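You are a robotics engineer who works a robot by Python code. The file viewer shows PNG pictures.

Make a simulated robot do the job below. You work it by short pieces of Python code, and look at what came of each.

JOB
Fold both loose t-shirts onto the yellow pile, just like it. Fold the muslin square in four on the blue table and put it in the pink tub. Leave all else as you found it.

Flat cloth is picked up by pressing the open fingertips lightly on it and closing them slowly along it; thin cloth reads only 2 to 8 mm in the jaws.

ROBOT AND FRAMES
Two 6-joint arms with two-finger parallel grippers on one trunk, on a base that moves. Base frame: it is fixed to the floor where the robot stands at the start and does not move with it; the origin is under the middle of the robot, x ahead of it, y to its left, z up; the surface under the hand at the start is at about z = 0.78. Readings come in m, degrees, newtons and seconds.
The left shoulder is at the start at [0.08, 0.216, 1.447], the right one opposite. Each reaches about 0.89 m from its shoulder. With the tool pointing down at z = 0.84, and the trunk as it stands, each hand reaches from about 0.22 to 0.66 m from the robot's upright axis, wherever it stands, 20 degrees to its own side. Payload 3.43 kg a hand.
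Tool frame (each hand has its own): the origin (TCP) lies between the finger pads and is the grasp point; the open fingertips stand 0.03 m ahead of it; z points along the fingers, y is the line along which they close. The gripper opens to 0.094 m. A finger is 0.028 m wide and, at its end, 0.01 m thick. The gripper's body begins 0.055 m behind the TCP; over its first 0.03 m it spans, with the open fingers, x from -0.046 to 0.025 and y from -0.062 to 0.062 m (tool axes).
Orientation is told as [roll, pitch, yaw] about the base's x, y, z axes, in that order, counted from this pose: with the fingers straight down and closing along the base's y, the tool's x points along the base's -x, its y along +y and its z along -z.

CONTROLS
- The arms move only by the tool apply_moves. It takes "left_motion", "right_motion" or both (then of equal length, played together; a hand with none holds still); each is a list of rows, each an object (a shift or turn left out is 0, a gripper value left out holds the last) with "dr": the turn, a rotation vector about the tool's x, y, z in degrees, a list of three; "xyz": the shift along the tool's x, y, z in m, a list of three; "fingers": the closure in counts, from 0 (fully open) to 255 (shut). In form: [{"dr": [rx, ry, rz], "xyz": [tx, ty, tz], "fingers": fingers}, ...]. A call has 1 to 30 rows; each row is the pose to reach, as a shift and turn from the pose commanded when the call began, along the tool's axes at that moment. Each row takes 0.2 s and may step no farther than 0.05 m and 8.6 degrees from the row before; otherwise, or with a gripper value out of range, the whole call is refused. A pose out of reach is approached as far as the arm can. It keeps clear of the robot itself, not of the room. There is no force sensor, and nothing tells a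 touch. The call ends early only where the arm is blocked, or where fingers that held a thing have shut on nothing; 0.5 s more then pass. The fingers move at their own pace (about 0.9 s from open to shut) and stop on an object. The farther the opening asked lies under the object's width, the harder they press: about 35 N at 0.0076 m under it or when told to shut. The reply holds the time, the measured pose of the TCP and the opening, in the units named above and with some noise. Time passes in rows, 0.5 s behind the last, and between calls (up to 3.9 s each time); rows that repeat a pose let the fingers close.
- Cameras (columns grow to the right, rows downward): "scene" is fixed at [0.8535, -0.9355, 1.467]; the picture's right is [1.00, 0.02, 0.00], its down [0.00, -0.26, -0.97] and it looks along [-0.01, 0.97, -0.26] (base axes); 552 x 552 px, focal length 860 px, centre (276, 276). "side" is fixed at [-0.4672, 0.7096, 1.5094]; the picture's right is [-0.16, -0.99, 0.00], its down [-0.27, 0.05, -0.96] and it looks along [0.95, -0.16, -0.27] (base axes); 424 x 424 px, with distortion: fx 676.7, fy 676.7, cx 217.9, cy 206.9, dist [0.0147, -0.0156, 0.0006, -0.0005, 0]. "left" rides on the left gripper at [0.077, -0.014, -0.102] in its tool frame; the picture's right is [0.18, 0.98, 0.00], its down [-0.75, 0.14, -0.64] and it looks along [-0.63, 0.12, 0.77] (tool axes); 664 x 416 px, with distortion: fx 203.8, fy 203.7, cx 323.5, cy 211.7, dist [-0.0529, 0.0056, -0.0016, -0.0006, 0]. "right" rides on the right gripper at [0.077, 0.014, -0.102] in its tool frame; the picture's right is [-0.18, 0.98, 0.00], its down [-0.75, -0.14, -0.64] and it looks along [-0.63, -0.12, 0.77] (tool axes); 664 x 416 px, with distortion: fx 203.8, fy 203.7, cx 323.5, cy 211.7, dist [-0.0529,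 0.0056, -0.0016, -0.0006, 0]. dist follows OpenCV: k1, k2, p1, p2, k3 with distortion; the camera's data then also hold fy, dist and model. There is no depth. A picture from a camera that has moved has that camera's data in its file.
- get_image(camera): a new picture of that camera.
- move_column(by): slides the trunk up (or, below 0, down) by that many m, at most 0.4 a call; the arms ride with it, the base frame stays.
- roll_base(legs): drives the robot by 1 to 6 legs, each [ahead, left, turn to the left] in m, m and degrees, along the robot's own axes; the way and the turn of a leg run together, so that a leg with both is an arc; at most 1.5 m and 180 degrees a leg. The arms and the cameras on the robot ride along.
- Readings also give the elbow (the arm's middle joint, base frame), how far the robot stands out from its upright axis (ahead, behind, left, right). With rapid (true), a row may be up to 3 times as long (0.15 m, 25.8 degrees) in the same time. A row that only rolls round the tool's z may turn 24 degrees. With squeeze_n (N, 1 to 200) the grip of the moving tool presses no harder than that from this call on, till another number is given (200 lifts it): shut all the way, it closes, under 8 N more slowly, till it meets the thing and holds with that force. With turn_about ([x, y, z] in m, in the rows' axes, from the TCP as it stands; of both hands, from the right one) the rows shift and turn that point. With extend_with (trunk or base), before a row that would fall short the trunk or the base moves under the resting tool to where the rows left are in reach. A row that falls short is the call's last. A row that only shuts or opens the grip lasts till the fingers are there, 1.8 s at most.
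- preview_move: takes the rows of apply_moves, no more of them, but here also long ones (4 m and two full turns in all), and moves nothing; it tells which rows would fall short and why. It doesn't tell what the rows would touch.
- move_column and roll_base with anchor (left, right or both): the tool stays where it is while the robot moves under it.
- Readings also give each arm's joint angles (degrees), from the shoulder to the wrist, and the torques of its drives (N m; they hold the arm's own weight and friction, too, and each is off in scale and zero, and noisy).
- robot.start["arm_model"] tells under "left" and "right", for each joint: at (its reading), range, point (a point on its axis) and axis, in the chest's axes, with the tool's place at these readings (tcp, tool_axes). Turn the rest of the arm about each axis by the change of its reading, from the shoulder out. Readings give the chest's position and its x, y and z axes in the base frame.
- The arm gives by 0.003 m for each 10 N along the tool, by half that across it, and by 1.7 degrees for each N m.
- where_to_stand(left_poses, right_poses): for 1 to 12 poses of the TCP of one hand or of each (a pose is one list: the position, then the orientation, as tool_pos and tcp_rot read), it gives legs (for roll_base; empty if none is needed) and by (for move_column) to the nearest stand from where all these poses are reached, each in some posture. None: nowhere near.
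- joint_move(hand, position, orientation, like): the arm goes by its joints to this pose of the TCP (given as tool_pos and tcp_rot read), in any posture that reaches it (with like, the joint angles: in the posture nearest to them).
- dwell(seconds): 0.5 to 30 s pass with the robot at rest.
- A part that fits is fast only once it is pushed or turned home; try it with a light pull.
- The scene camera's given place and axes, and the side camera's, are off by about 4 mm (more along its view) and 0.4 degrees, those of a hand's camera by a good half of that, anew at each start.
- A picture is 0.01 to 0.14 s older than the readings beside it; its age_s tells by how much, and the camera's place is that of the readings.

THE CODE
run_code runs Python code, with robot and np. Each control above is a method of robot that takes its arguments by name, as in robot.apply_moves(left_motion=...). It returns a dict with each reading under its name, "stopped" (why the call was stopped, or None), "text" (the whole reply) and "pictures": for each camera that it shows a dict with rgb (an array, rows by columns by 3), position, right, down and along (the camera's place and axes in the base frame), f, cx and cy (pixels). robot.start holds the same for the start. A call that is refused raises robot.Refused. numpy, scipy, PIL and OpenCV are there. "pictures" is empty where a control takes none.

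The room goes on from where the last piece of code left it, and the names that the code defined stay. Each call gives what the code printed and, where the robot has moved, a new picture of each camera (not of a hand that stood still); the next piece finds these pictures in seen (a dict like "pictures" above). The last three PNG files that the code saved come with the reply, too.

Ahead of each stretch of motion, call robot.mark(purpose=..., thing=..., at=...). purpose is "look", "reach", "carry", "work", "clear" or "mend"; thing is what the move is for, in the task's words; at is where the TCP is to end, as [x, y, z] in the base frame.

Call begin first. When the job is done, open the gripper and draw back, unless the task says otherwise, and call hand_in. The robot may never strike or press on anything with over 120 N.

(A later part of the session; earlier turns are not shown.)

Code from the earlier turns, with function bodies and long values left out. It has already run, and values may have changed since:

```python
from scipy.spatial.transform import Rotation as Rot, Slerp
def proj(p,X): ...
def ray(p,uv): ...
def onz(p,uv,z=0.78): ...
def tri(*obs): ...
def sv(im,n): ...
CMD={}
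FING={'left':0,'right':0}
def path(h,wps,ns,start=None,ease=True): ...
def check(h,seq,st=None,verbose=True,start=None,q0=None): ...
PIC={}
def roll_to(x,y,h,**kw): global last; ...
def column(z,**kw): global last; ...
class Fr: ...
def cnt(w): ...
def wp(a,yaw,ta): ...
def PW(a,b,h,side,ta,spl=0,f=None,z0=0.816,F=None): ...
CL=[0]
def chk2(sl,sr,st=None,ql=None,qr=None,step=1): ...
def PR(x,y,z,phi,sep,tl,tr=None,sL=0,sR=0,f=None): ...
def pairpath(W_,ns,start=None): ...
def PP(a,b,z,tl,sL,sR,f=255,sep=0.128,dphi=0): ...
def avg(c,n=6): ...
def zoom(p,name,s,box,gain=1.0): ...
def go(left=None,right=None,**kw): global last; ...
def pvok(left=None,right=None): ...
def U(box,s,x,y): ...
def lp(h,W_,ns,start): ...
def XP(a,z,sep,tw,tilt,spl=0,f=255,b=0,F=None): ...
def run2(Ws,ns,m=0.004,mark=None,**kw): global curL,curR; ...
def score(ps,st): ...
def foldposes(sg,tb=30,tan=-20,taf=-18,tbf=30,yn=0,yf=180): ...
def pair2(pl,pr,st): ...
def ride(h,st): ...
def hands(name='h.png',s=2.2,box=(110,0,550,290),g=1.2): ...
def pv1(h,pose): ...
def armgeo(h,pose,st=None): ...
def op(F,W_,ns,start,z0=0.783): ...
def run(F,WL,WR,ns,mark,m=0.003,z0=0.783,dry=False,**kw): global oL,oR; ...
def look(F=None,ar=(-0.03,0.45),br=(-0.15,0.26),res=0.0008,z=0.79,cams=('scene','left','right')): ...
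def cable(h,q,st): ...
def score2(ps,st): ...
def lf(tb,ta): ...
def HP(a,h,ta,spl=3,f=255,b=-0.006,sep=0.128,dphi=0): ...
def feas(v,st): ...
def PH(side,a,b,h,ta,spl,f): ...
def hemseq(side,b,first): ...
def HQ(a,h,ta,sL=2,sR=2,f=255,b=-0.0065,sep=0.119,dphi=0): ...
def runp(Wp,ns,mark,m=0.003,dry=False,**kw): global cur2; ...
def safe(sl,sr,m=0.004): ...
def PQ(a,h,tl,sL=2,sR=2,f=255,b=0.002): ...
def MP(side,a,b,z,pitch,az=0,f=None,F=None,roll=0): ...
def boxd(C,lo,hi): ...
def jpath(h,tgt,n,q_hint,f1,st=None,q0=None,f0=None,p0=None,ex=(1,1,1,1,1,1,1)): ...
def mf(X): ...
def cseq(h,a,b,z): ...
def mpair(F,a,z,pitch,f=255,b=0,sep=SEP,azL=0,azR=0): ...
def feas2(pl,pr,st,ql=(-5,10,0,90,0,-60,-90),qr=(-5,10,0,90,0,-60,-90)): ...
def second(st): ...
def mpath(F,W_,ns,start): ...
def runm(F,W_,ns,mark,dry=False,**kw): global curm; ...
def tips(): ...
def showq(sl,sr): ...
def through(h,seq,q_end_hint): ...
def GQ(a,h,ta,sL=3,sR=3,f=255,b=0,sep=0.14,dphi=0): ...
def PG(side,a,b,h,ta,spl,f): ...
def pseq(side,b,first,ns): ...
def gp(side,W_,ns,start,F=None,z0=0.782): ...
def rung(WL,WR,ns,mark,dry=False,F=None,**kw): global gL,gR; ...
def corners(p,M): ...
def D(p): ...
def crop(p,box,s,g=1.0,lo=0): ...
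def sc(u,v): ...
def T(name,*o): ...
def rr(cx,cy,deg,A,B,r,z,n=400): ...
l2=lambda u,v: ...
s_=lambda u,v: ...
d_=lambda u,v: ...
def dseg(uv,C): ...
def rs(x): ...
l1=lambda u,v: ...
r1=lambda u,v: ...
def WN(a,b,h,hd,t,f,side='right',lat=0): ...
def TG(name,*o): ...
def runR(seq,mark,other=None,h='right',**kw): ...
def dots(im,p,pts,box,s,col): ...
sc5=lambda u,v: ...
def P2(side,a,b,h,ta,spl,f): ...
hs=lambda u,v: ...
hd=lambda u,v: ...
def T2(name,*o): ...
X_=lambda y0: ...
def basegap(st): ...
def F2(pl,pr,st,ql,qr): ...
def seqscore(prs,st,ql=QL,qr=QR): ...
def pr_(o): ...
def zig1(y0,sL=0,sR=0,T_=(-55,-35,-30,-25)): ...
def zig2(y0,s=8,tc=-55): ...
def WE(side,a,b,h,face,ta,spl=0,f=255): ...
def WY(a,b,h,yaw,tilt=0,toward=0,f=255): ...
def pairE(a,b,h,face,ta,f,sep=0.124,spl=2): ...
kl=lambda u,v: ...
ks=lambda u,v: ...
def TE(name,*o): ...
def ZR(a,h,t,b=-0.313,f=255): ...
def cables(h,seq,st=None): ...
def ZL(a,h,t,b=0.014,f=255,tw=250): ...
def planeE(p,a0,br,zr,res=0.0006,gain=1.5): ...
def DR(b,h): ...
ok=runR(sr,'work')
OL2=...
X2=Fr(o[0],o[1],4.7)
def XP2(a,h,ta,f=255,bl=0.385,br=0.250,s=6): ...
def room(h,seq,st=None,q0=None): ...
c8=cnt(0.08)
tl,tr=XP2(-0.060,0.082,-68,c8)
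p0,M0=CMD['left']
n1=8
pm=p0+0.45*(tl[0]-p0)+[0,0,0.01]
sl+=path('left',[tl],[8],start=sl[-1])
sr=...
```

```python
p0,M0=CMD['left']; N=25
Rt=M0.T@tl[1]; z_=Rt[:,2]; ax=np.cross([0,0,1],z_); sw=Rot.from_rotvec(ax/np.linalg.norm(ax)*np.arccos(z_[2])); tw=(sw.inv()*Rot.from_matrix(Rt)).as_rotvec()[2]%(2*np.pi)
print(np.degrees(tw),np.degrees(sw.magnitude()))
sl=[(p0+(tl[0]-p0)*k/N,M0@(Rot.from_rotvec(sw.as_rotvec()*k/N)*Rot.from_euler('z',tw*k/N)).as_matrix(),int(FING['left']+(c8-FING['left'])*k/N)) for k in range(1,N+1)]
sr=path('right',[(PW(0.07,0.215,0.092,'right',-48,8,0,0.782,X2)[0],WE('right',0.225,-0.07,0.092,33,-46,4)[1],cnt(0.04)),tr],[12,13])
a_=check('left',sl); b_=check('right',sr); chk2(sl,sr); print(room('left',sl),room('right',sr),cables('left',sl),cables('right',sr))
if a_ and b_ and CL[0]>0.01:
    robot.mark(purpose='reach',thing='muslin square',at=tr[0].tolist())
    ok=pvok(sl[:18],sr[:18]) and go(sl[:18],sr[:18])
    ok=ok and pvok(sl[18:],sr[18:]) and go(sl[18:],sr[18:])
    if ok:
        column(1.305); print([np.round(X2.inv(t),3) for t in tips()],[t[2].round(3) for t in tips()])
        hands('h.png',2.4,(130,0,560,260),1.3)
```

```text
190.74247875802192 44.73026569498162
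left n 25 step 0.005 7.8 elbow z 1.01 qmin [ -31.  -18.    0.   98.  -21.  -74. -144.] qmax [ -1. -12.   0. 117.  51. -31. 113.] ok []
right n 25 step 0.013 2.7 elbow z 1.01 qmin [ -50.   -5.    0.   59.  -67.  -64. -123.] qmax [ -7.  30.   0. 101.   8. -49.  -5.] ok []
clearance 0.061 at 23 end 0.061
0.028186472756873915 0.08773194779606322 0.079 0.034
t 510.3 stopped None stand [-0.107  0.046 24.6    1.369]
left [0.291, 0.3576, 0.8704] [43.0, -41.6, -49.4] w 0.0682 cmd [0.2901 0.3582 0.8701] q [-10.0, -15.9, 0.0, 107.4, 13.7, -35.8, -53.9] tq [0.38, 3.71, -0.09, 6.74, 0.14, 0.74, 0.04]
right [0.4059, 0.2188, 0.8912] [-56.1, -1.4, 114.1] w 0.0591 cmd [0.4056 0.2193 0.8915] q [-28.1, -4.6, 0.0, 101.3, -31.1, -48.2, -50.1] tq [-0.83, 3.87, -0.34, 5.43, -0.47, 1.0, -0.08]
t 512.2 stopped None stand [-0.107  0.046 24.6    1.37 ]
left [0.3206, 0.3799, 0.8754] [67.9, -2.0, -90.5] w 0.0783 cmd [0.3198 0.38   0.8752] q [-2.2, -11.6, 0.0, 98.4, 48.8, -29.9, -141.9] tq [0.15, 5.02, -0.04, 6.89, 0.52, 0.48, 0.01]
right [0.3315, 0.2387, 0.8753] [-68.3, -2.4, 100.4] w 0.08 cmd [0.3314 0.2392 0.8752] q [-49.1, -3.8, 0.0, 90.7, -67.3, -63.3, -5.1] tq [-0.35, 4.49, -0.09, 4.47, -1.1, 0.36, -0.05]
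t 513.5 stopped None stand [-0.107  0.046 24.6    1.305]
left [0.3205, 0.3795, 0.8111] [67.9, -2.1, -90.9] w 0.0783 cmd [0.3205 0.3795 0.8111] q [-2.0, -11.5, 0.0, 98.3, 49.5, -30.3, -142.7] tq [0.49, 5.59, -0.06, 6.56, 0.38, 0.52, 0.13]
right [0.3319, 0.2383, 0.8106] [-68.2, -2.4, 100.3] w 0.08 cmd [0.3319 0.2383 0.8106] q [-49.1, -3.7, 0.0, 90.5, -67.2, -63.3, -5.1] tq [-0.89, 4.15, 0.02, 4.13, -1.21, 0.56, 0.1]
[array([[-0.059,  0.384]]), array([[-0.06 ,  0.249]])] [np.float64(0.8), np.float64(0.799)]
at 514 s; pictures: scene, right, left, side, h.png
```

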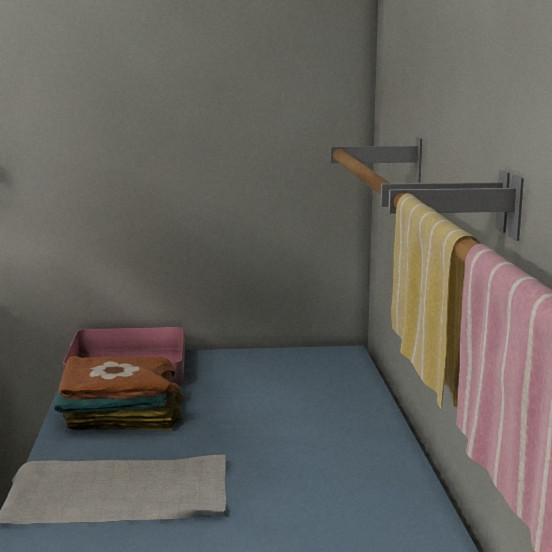

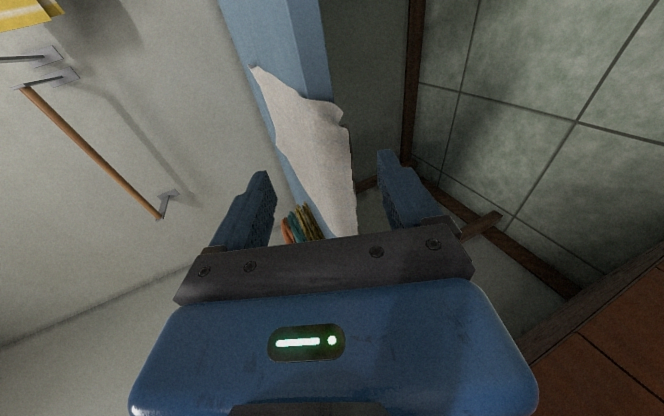

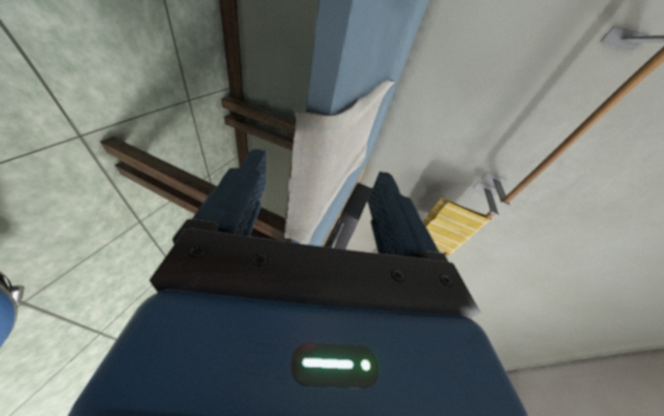

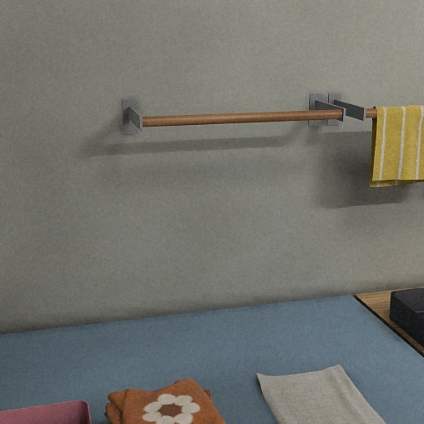

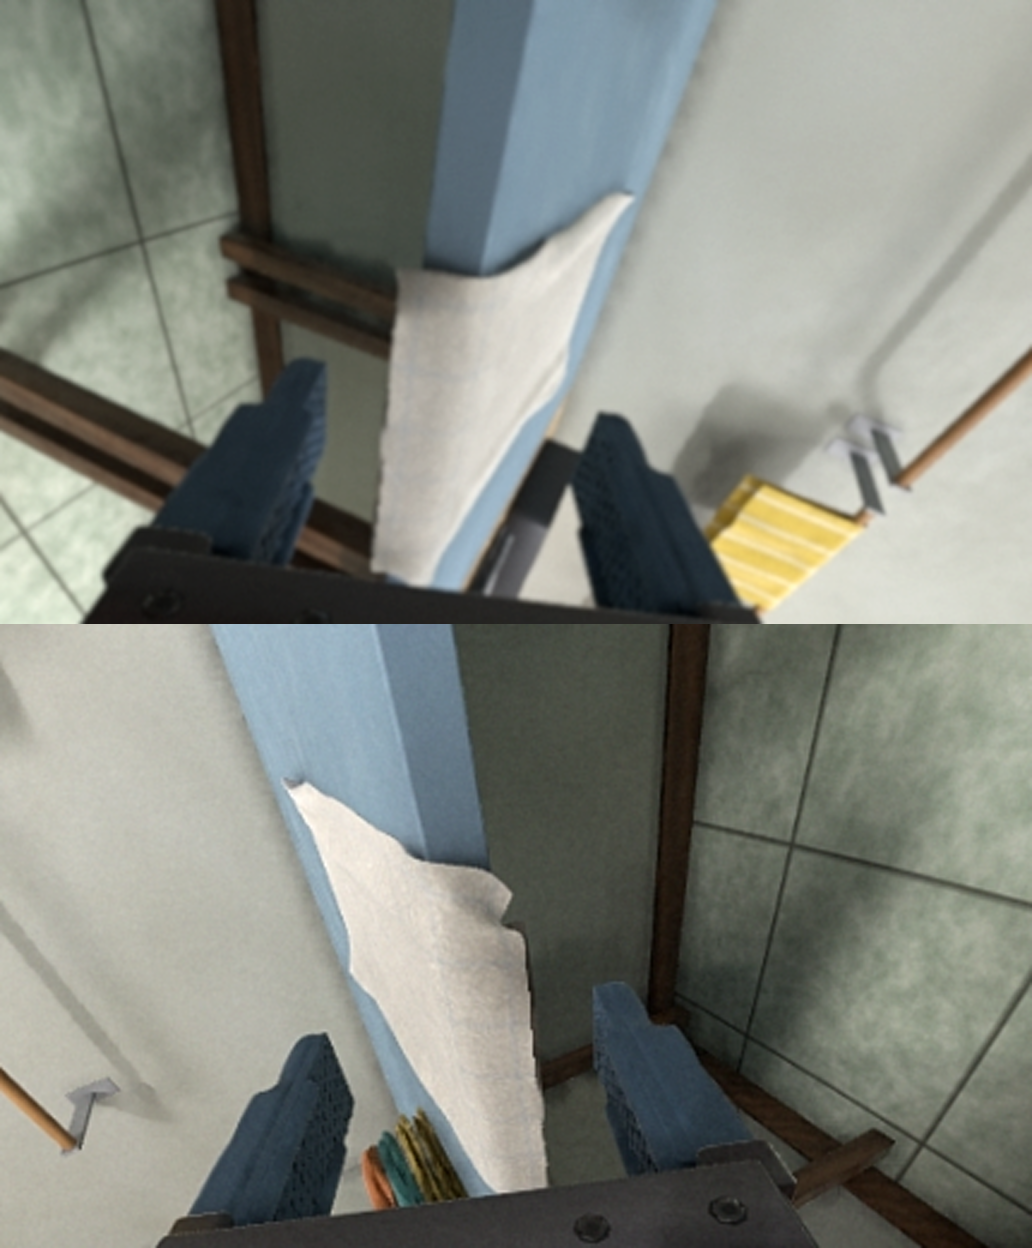

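```python
CL_=avg('left',10); CR_=avg('right',10)
def TX(name,*o):
    X,r=tri(*o); print(name,np.round(X2.inv(X),4),X[2],r); return X
TX('crease corner',(CL_,(295.5,112.2)),(OL2,(251.4,159.6)))
TX('near corner',(CR_,(343,112.6)),(OL2,(329,85)))
TX('near kink',(CR_,(348,129.3)),(OL2,(323.2,109.6)))
def onA(p,uv,a0):
    d=ray(p,uv)[0]; o=p['position']; n=np.r_[X2.a,0]; t=(a0-(o[:2]-X2.o)@X2.a)/(d@n); X=o+t*d; return np.r_[X2.inv(X)[0],X[2]].round(4)
for nm,p_,uvs in(('L top',CL_,[(351,2),(331,110)]),('L bot',CL_,[(319,2),(307,108)]),('R top',CR_,[(286.5,2),(306,93)]),('R bot',CR_,[(319,2),(333,100)])):
    print(nm,[onA(p_,uv,0.0).tolist() for uv in uvs])
for a0 in(-0.01,-0.018,-0.025):
    print(a0,'L',[onA(CL_,uv,a0)[1:].tolist() for uv in((295.5,112),(292,160),(288,200),(286,235))],'R',[onA(CR_,uv,a0)[1:].tolist() for uv in((343,112.6),(348,129),(351,165),(355,200))])
sv(np.hstack([crop(CL_,(270,70,400,250),5,1.8,40),crop(CR_,(240,55,370,235),5,1.8,40)]),'h.png')
```

```text
crease corner [[-0.0212  0.4091]] 0.752 [0.0004, 0.0004]
near corner [[-0.007   0.2286]] 0.7522 [0.0015, 0.0015]
near kink [[-0.0226  0.24  ]] 0.7577 [0.0011, 0.0011]
L top [[-0.0, 0.4836, 0.7747], [-0.0, 0.413, 0.7759]]
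L bot [[0.0, 0.4799, 0.752], [-0.0, 0.4077, 0.7529]]
R top [[-0.0, 0.1507, 0.7796], [-0.0, 0.2069, 0.7806]]
R bot [[-0.0, 0.1546, 0.757], [-0.0, 0.2193, 0.7578]]
-0.01 L [[0.4048, 0.7467], [0.3548, 0.7473], [0.2955, 0.7462], [0.2224, 0.7473]] R [[0.2288, 0.7543], [0.2451, 0.7512], [0.285, 0.7523], [0.3373, 0.7521]]
-0.018 L [[0.4082, 0.7508], [0.3606, 0.7513], [0.304, 0.7503], [0.2344, 0.7514]] R [[0.2255, 0.7579], [0.241, 0.755], [0.2791, 0.756], [0.3289, 0.7558]]
-0.025 L [[0.4112, 0.7543], [0.3656, 0.7549], [0.3115, 0.7539], [0.2449, 0.7549]] R [[0.2227, 0.7611], [0.2375, 0.7583], [0.2739, 0.7593], [0.3216, 0.7591]]
at 514 s; pictures: h.png
```

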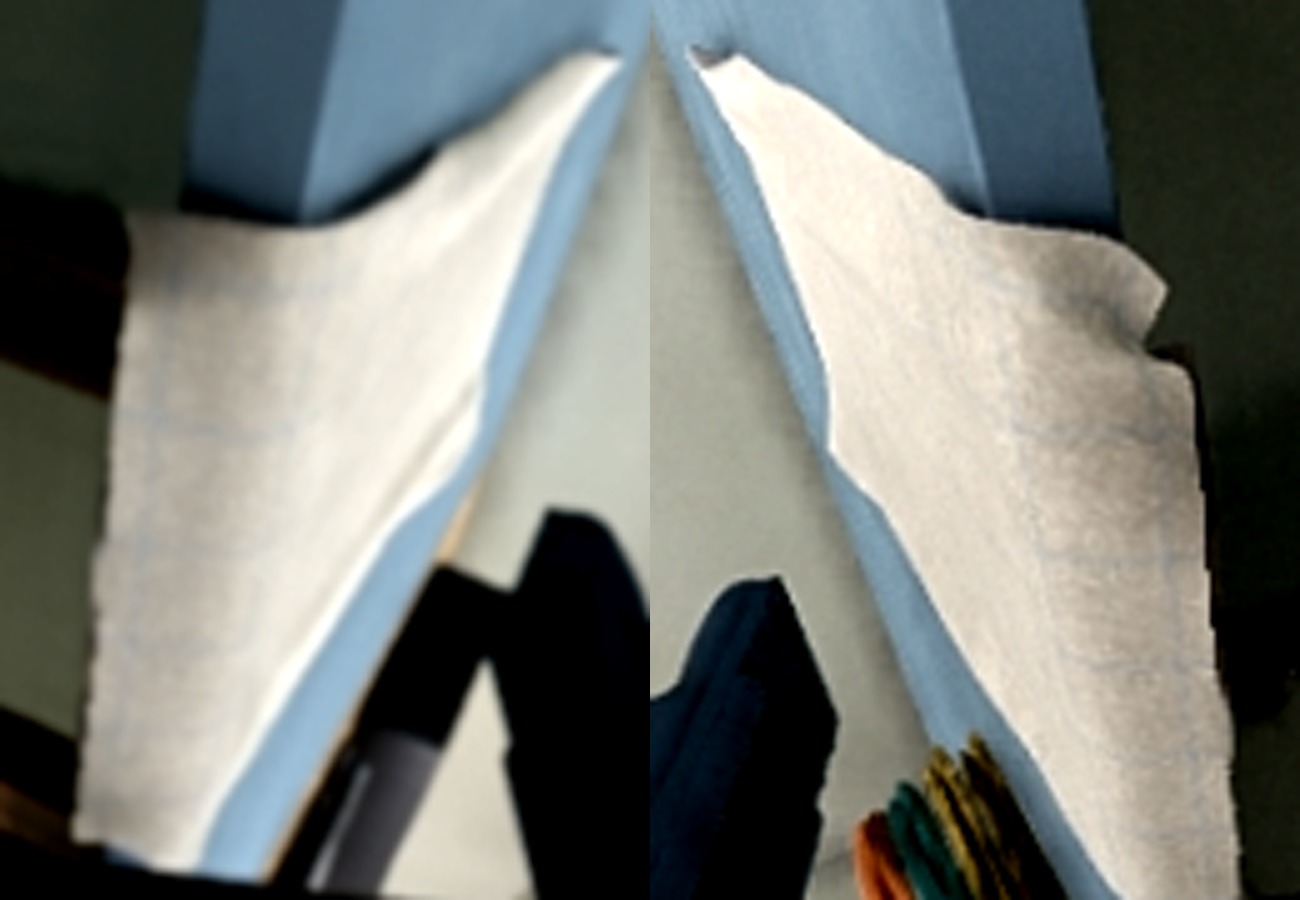

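```python
BL,BR=0.388,0.254; TAU=72
def LOW(a,z,w,tau=None,f=None,bl=None,br=None):
    """pair pose from the inner tip edge of the lower finger"""
    tau=tau or TAU; t=np.radians(tau); return XP2(a+w/2*np.cos(t),z+w/2*np.sin(t)-0.782,-tau,f or cnt(w),bl or BL,br or BR,3)
def pairrun(wps,ns,mark,dry=False):
    sl=path('left',[w[0] for w in wps],ns); sr=path('right',[w[1] for w in wps],ns)
    print('cable',cables('left',sl),cables('right',sr))
    if dry: return safe(sl,sr)
    return runR(sr,mark,other=sl)
ok=pairrun([LOW(-0.040,0.739,0.072),LOW(-0.001,0.739,0.072)],[3,4],'reach')
if ok:
    CL2=avg('left',8); CR2=avg('right',8); sv(np.hstack([crop(CL2,(240,90,400,260),4.2,1.8,30),crop(CR2,(250,80,410,250),4.2,1.8,30)]),'h.png')
    for uv in(): pass
```

```text
cable 0.127 0.037
left n 7 step 0.017 1.7 elbow z 0.94 qmin [  -6.  -10.    0.   80.   55.  -27. -160.] qmax [  -2.   -1.    0.   94.   66.  -18. -149.] ok []
right n 7 step 0.017 1.7 elbow z 0.94 qmin [-49.  -1.   0.  73. -76. -63.  -1.] qmax [-41.   5.   0.  85. -70. -56.   4.] ok []
clearance 0.049 at 2 end 0.049
room 0.041
t 515.4 stopped None stand [-0.107  0.046 24.6    1.305]
left [0.3894, 0.3872, 0.7826] [72.1, -1.0, -88.0] w 0.0724 cmd [0.3888 0.3871 0.7825] q [-6.8, -0.7, 0.0, 79.8, 64.3, -17.1, -157.4] tq [0.34, 8.61, -0.04, 6.7, 0.32, 0.19, 0.01]
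right [0.3999, 0.2505, 0.7829] [-71.7, -1.1, 97.6] w 0.0718 cmd [0.4    0.2504 0.7825] q [-40.9, 4.8, 0.0, 73.7, -75.7, -55.8, 2.9] tq [-1.53, 5.73, -0.18, 4.3, -1.1, 0.34, 0.1]
at 515 s; pictures: scene, right, left, side, h.png
```

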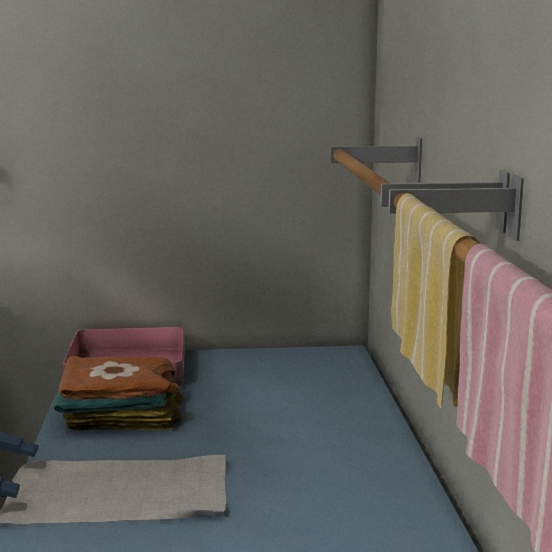

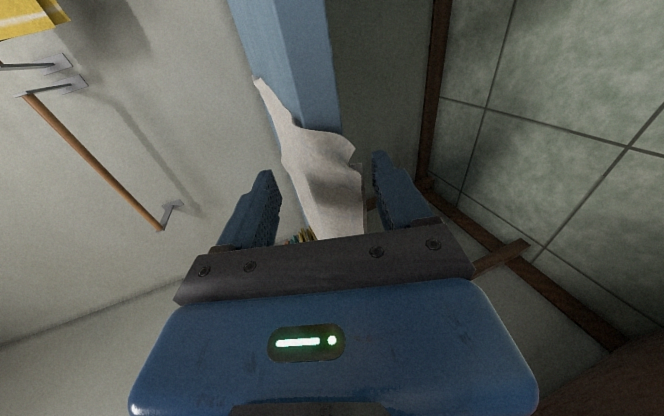

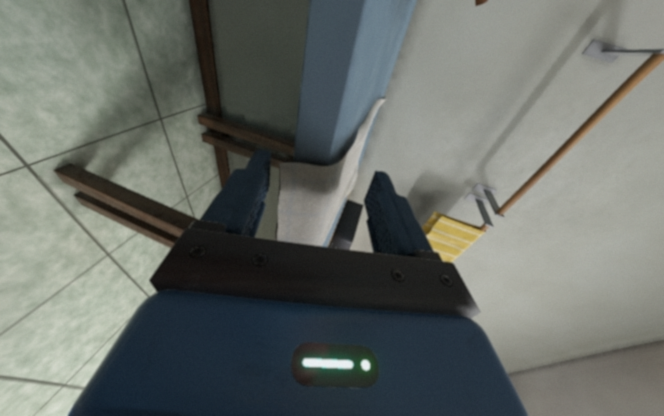

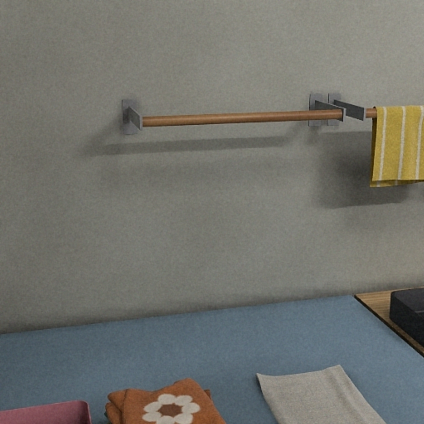

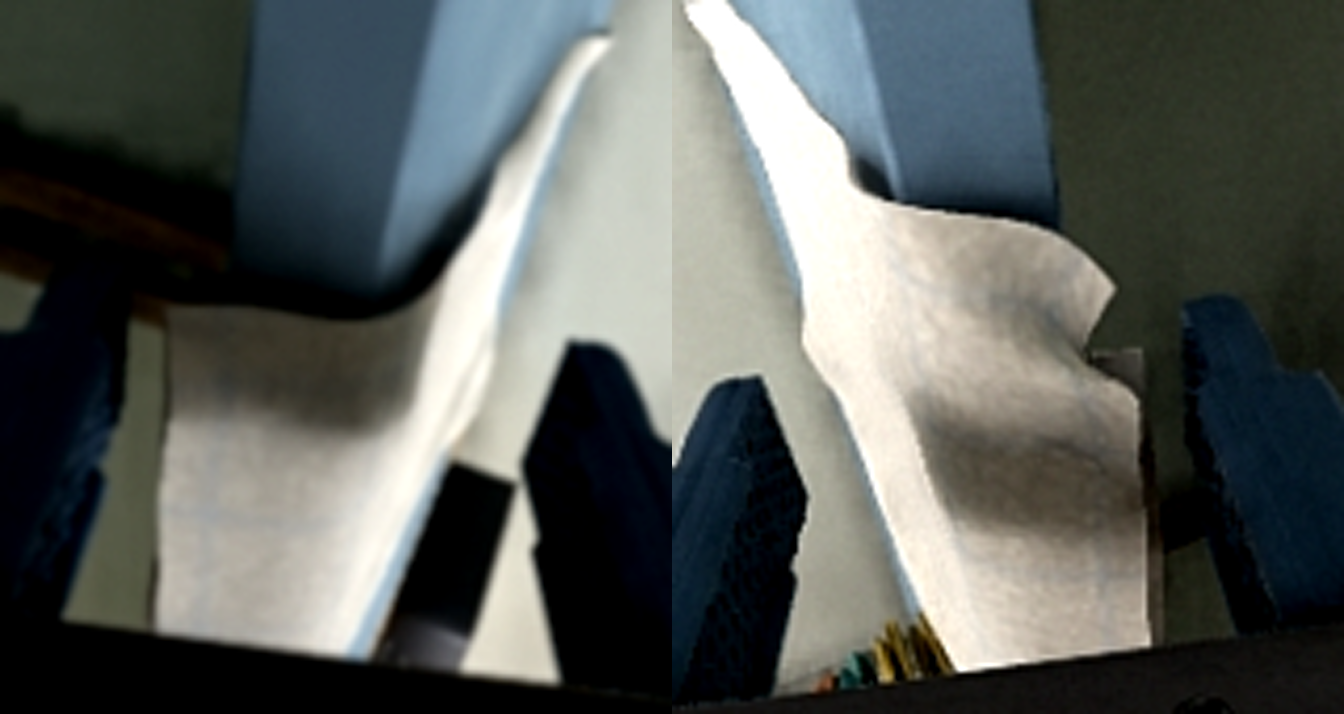

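```python
TX('bottom corner',(CR2,(361.5,163)),(CR_,(346,123.6)))
TX('top corner',(CR2,(250+(1115-672)/4.2-.4,80+290/4.2-.4)),(CR_,(343,112.6)))
TX('crease corner',(CL2,(240+168/4.2-.4,90+306/4.2-.4)),(CL_,(295.5,112.2)))
def edge2(p1,uv1,p2,uv2):
    o=[];d=[]
    for p_,uv in((p1,uv1),(p2,uv2)):
        r=ray(p_,uv)[0]; o.append(np.r_[X2.inv(p_['position'])[0][0],p_['position'][2]]); d.append(np.r_[r[:2]@X2.a,r[2]])
    t=np.linalg.solve(np.array([d[0],-d[1]]).T,o[1]-o[0]); return (o[0]+t[0]*d[0]).round(4)
print('R top',edge2(CR_,(306,93),CR2,(250+(890-672)/4.2-.4,80+160/4.2-.4)),'R bot',edge2(CR_,(333,100),CR2,(250+(1055-672)/4.2-.4,80+190/4.2-.4)))
print('L top',edge2(CL_,(331.5,108),CL2,(240+385/4.2-.4,90+230/4.2-.4)),'L bot',edge2(CL_,(307,108),CL2,(240+234/4.2-.4,90+230/4.2-.4)))
for a0 in(0,-0.005): print(a0,onA(CR2,(250+(890-672)/4.2-.4,80+160/4.2-.4),a0),onA(CR2,(250+(1055-672)/4.2-.4,80+190/4.2-.4),a0),onA(CL2,(240+385/4.2-.4,90+230/4.2-.4),a0))
# fingertip corners as the cameras see them
for h,p_ in(('right',CR2),('left',CL2)):
    P_,M_=CMD[h]; print(h,proj(p_,[P_+M_@[0.014,y,0.03] for y in(-0.036,0.036)]).round(1))
print((250+(1183-672)/4.2,80+300/4.2),(250+(760-672)/4.2,80+377/4.2),(240+135/4.2,90+255/4.2),(240+572/4.2,90+343/4.2))
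```

```text
bottom corner [[-0.012   0.2387]] 0.7524 [0.001, 0.001]
top corner [[-0.0108  0.2285]] 0.7545 [0.0001, 0.0001]
crease corner [[-0.0155  0.407 ]] 0.7495 [0.0001, 0.0001]
R top [0.0092 0.778 ] R bot [0.0074 0.7548]
L top [0.0055 0.7742] L bot [0.01   0.7484]
0 [0.     0.2057 0.7795] [-0.      0.2164  0.7574] [0.     0.4212 0.7753]
-0.005 [-0.005   0.2042  0.7804] [-0.005   0.2144  0.7592] [-0.005   0.4234  0.7763]
right [[270.6 169.2]
 [370.4 151.3]]
left [[275.4 154.6]
 [375.3 171.9]]
(371.66666666666663, 151.42857142857144) (270.95238095238096, 169.76190476190476) (272.1428571428571, 150.71428571428572) (376.19047619047615, 171.66666666666666)
at 515 s; pictures: none, as the robot has not moved
```

```python
wps=[LOW(0.002,0.743,0.072),LOW(-0.005,0.754,0.072),LOW(-0.010,0.764,0.072),LOW(-0.014,0.771,0.072)]
sl=path('left',[w[0] for w in wps],[1,2,1,1]); sr=path('right',[w[1] for w in wps],[1,2,1,1])
sl+=[sl[-1][:2]+(255,)]*2; sr+=[sr[-1][:2]+(255,)]*2
up_=XP2(0.010,0.055,-64,255,BL,BR,3)
sl+=path('left',[up_[0]],[3],start=sl[-1]); sr+=path('right',[up_[1]],[3],start=sr[-1])
ok=runR(sr,'reach',other=sl)
if ok:
    CL3=avg('left',8); CR3=avg('right',8); sv(np.hstack([crop(CL3,(240,70,400,240),4.2,1.8,30),crop(CR3,(250,70,410,240),4.2,1.8,30)]),'h.png'); zoom(avg('scene',6),'s.png',5,(0,420,240,552),2.0)
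```

```text
left n 10 step 0.013 2.7 elbow z 0.94 qmin [  -6.   -4.    0.   80.   26.  -36. -156.] qmax [  -5.   -1.    0.   98.   63.  -18. -118.] ok []
right n 10 step 0.013 2.7 elbow z 0.95 qmin [-43.   3.   0.  73. -76. -63. -20.] qmax [-40.   5.   0.  92. -57. -56.   3.] ok []
clearance 0.049 at 0 end 0.049
room 0.066
t 519.3 stopped None stand [-0.107  0.046 24.6    1.305]
left [0.3902, 0.387, 0.85] [64.4, -1.2, -87.8] w 0.0023 cmd [0.3902 0.3872 0.8501] q [-7.3, -1.4, 0.0, 97.4, 25.1, -35.1, -116.6] tq [0.78, 8.39, -0.1, 7.07, 0.52, 0.68, -0.1]
right [0.4011, 0.2508, 0.8506] [-64.1, -1.5, 97.6] w 0.0023 cmd [0.4014 0.2505 0.8501] q [-39.3, 3.1, 0.0, 92.6, -56.9, -62.5, -20.5] tq [-1.48, 5.65, 0.2, 4.16, -1.08, 0.71, 0.05]
at 519 s; pictures: scene, right, left, side, h.png, s.png
```

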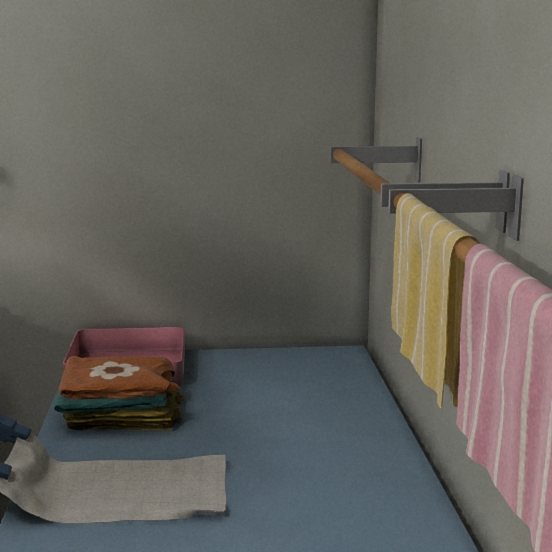

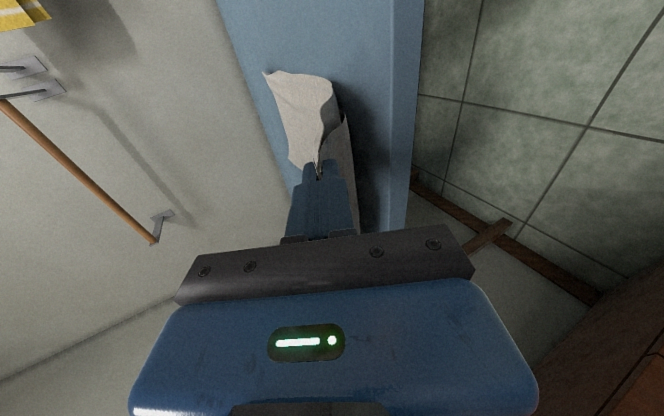

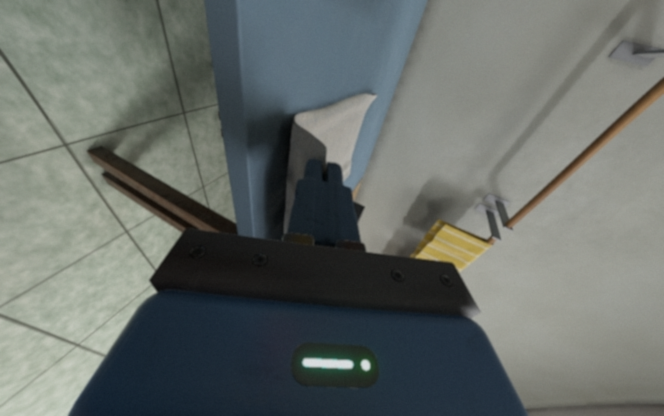

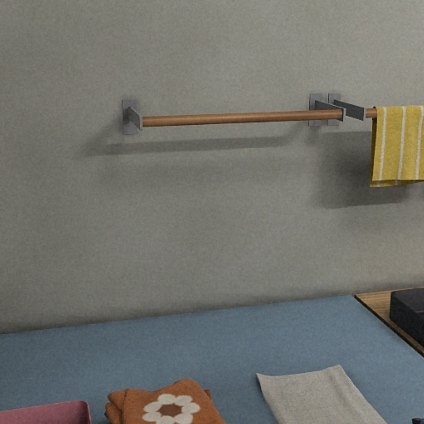

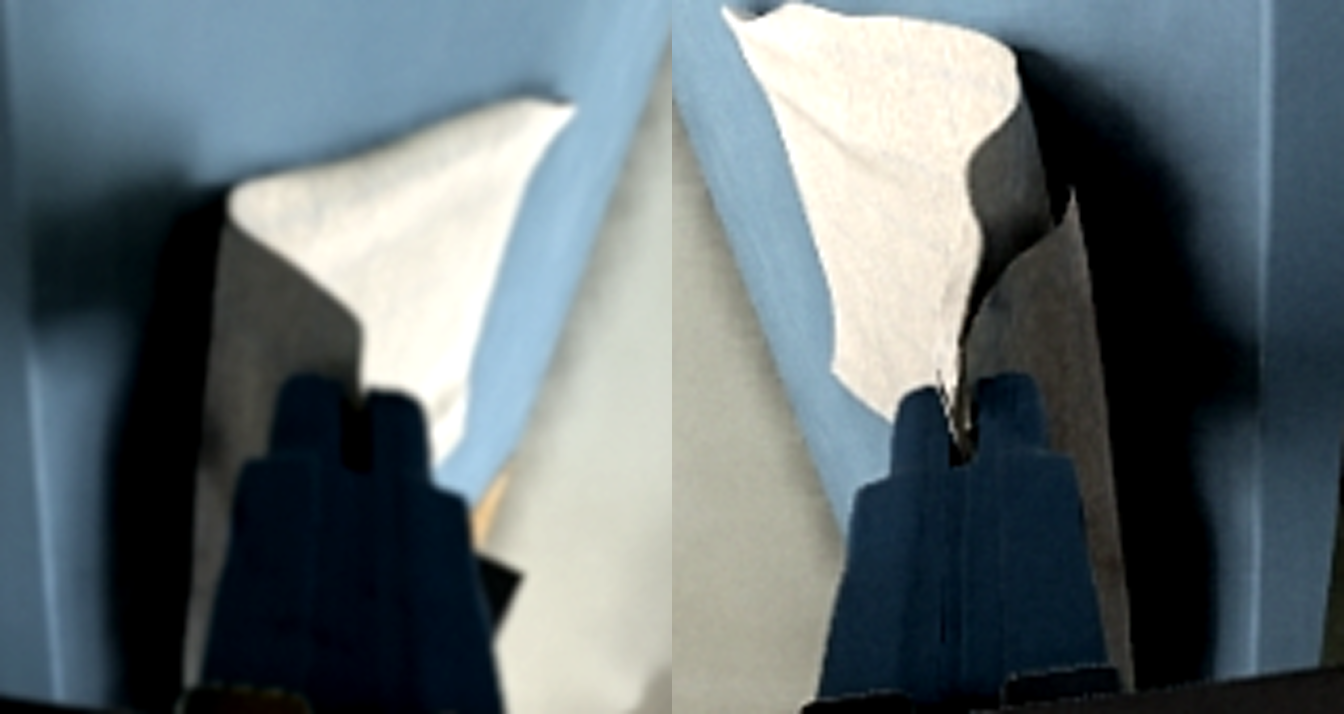

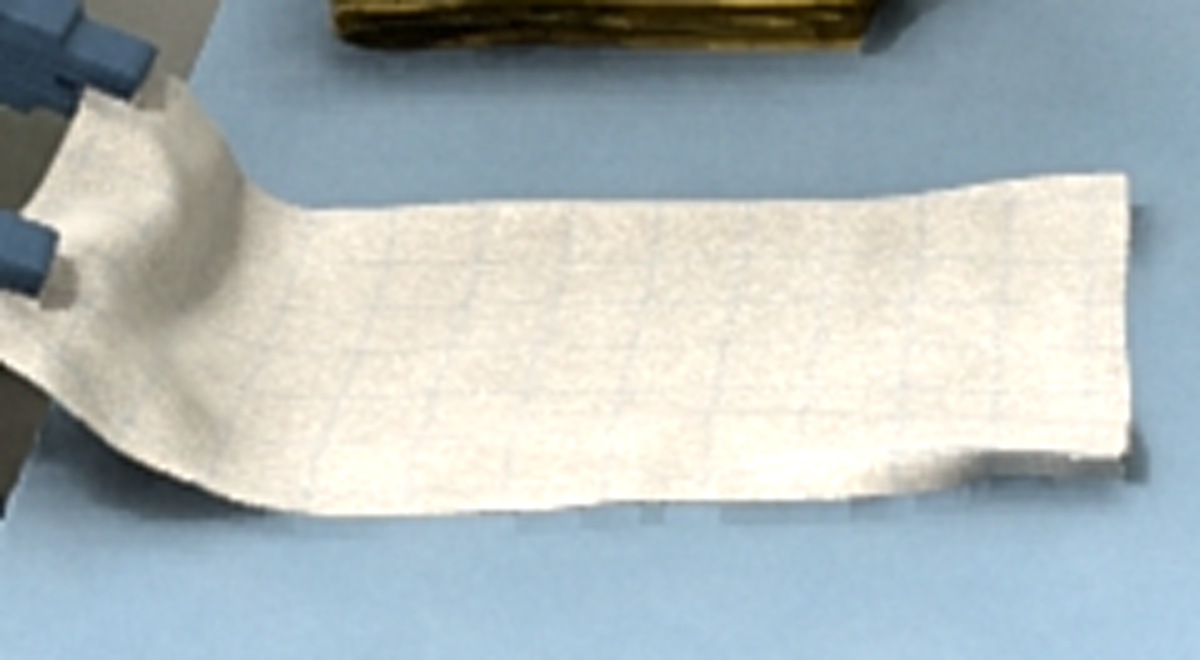

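```python
def XQ(a,h,ta,f=255,db=0): return XP2(a,h,ta,f,BL+db,BR+db,3)
ok=pairrun([XQ(0.06,0.20,-56),XQ(0.03,0.345,-63),XQ(-0.04,0.352,-69)],[5,6,5],'work')
if ok:
    HL2=avg('left',8); HR2=avg('right',8); hands('h.png',2.2,(110,0,580,270),1.3); zoom(avg('scene',6),'s.png',3.5,(0,230,200,552),2.0)
```

```text
cable 0.123 0.039
left n 16 step 0.036 1.6 elbow z 0.94 qmin [  -9.    2.    0.  101.   13.  -86. -112.] qmax [ -4.  22.   0. 140.  21. -43. -97.] ok []
right n 16 step 0.036 1.6 elbow z 0.95 qmin [-48.   5.   0.  96. -58. -95. -62.] qmax [-32.  24.   0. 129. -39. -65. -28.] ok []
clearance 0.049 at 0 end 0.049
room 0.086
t 523.1 stopped None stand [-0.107  0.046 24.6    1.305]
left [0.3379, 0.3835, 1.145] [69.0, -1.1, -88.0] w 0.0023 cmd [0.3393 0.383  1.1447] q [-4.5, 11.2, 0.0, 140.3, 17.4, -83.8, -97.6] tq [0.37, 10.81, -0.12, 4.26, 0.19, 0.89, -0.03]
right [0.3512, 0.2467, 1.1448] [-68.8, -1.3, 97.4] w 0.0023 cmd [0.3506 0.2463 1.1447] q [-47.4, 18.2, 0.0, 129.0, -57.4, -94.7, -59.3] tq [-0.69, 7.83, 0.46, 2.78, -0.55, 1.24, -0.06]
at 526 s; pictures: scene, right, left, side, h.png, s.png
```

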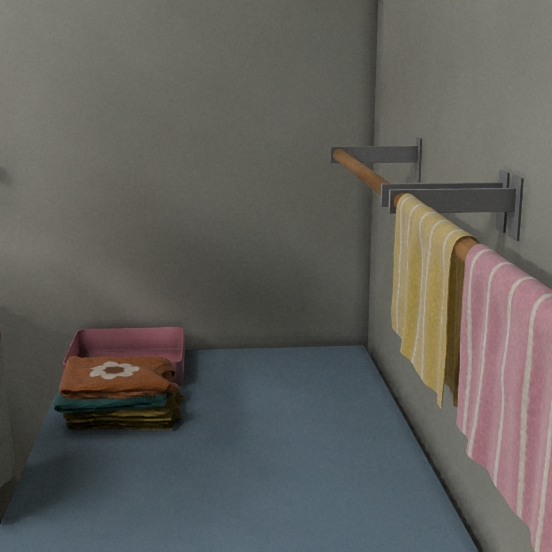

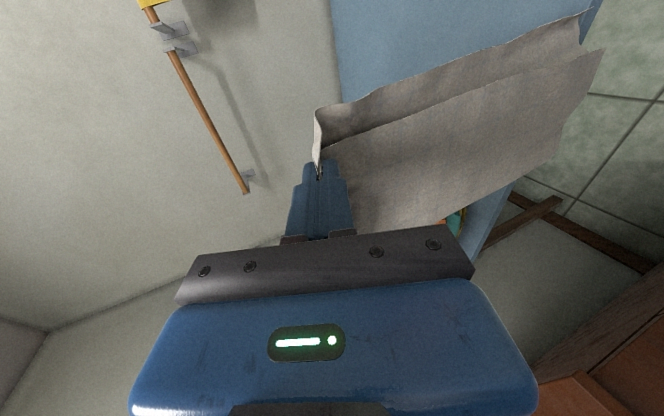

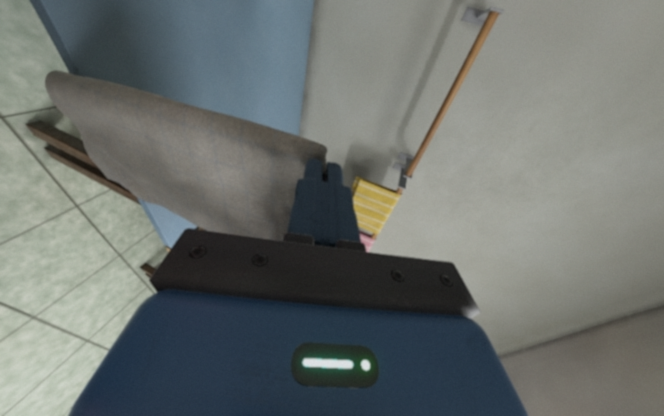

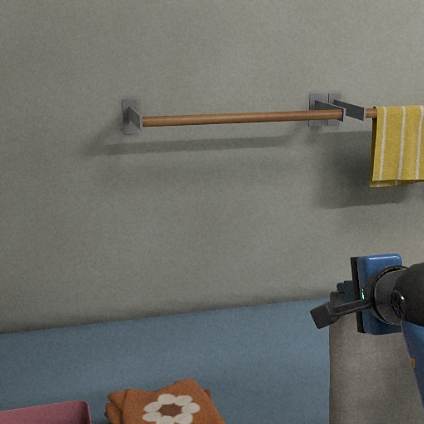

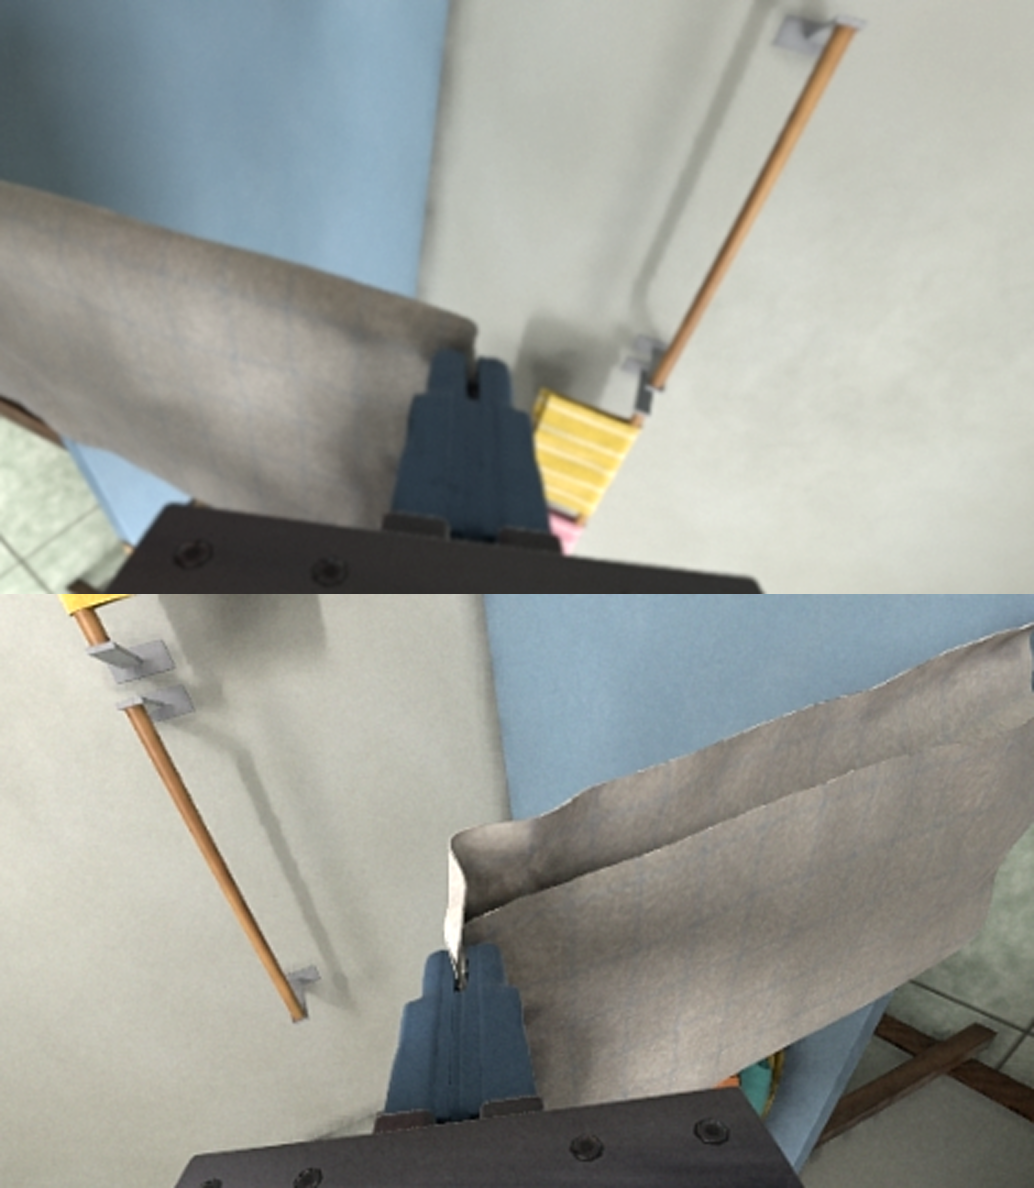

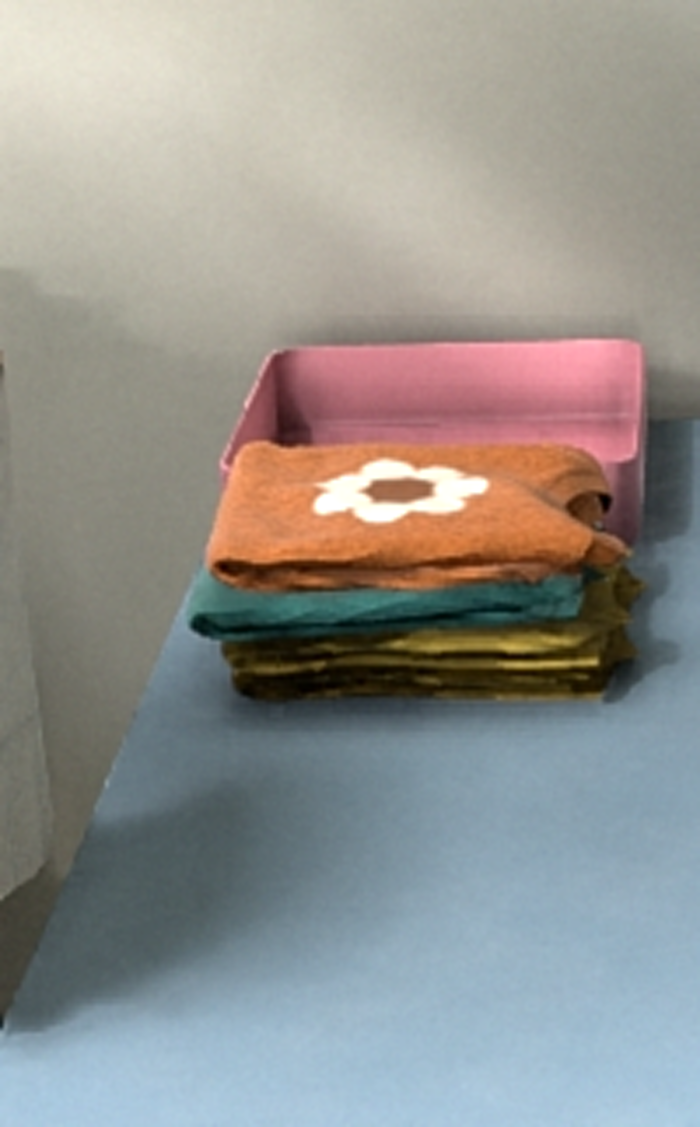

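```python
for nm,p_,uv in(('outer R',HR2,(590,10)),('inner R',HR2,(605,48)),('crease',HL2,(47,80)),('crease2',HL2,(52,72))):
    print(nm,[np.round(X2.inv(onz(p_,uv,z)[0])[0],3).tolist() for z in(0.775,0.785,0.795)])
for p_,uv in((HR2,(597,15)),(HR2,(487,240)),(HL2,(38,5)),(HL2,(170,235))): print('edge',np.round(X2.inv(onz(p_,uv,0.78)[0])[0],3))
TX('crease',(HL2,(52,72)),(PIC['scene'],(13.5+3,476-3.9)))
sv(np.hstack([crop(HL2,(10,20,190,260),3.6,1.8,30),crop(HR2,(470,0,650,240),3.6,1.8,30)]),'h.png')
```

```text
outer R [[0.005, 0.201], [0.0, 0.2], [-0.004, 0.2]]
inner R [[-0.026, 0.236], [-0.029, 0.234], [-0.033, 0.232]]
crease [[-0.036, 0.379], [-0.039, 0.382], [-0.042, 0.384]]
crease2 [[-0.027, 0.387], [-0.031, 0.389], [-0.034, 0.391]]
edge [-0.006  0.206]
edge [-0.012  0.59 ]
edge [-0.01   0.447]
edge [0.012 0.049]
crease [[-0.0202  0.3872]] 0.77 [0.0054, 0.0054]
at 526 s; pictures: h.png
```

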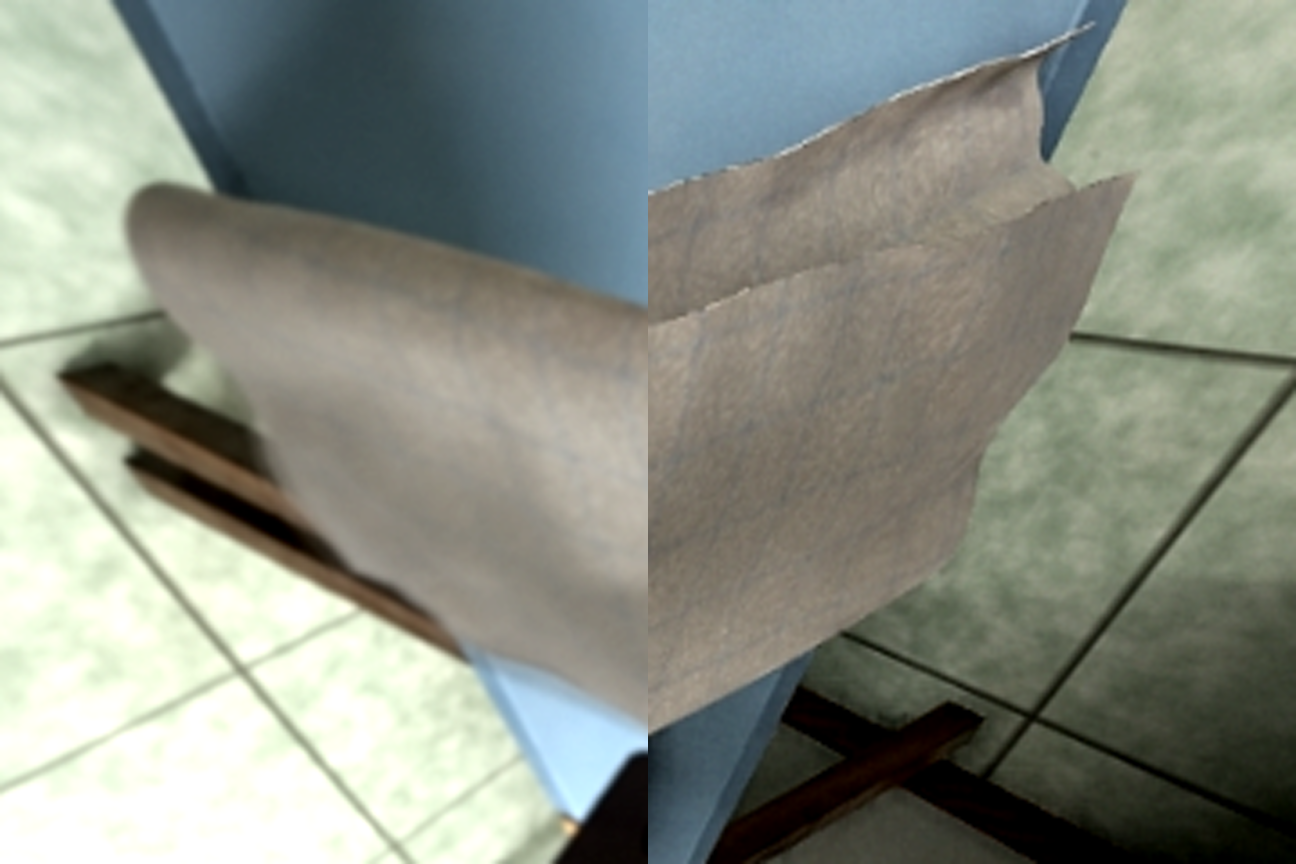

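```python
ok=pairrun([XQ(-0.054,0.346,-69),XQ(-0.050,0.316,-68),XQ(0.03,0.306,-62),XQ(0.10,0.268,-54),XQ(0.150,0.205,-46),XQ(0.165,0.158,-44)],[2,3,4,4,4,3],'work')
if ok:
    QL_=avg('left',8); QR_=avg('right',8); look(X2,(-0.08,0.24),(0.16,0.46),res=0.0007,z=0.783,cams=('scene','left','right')); zoom(PIC['scene'],'s.png',5.5,(0,370,190,552),2.0)
```

```text
cable 0.119 0.033
left n 20 step 0.026 2.0 elbow z 0.95 qmin [ -11.    5.    0.   76.   10.  -84. -100.] qmax [ -3.  35.   0. 142.  19. -68. -98.] ok []
right n 20 step 0.026 2.0 elbow z 0.96 qmin [-50.  14.   0.  86. -59. -95. -59.] qmax [-20.  29.   0. 129. -24. -78. -54.] ok []
clearance 0.049 at 0 end 0.049
room 0.114
t 530.6 stopped None stand [-0.107  0.046 24.6    1.305]
left [0.55, 0.4008, 0.9623] [44.3, -2.2, -87.2] w 0.0023 cmd [0.5508 0.4004 0.9616] q [-11.8, 34.8, 0.0, 76.3, 9.3, -67.7, -99.3] tq [0.87, 19.32, -0.14, 6.56, 0.31, 0.51, -0.07]
right [0.5618, 0.2642, 0.9611] [-44.2, -2.0, 96.5] w 0.0023 cmd [0.562  0.2637 0.9616] q [-19.5, 29.1, 0.0, 86.0, -24.6, -77.9, -54.5] tq [-1.4, 10.76, 0.09, 4.74, -0.56, 0.86, 0.0]
at 531 s; pictures: scene, right, left, side, o.png, s.png
```

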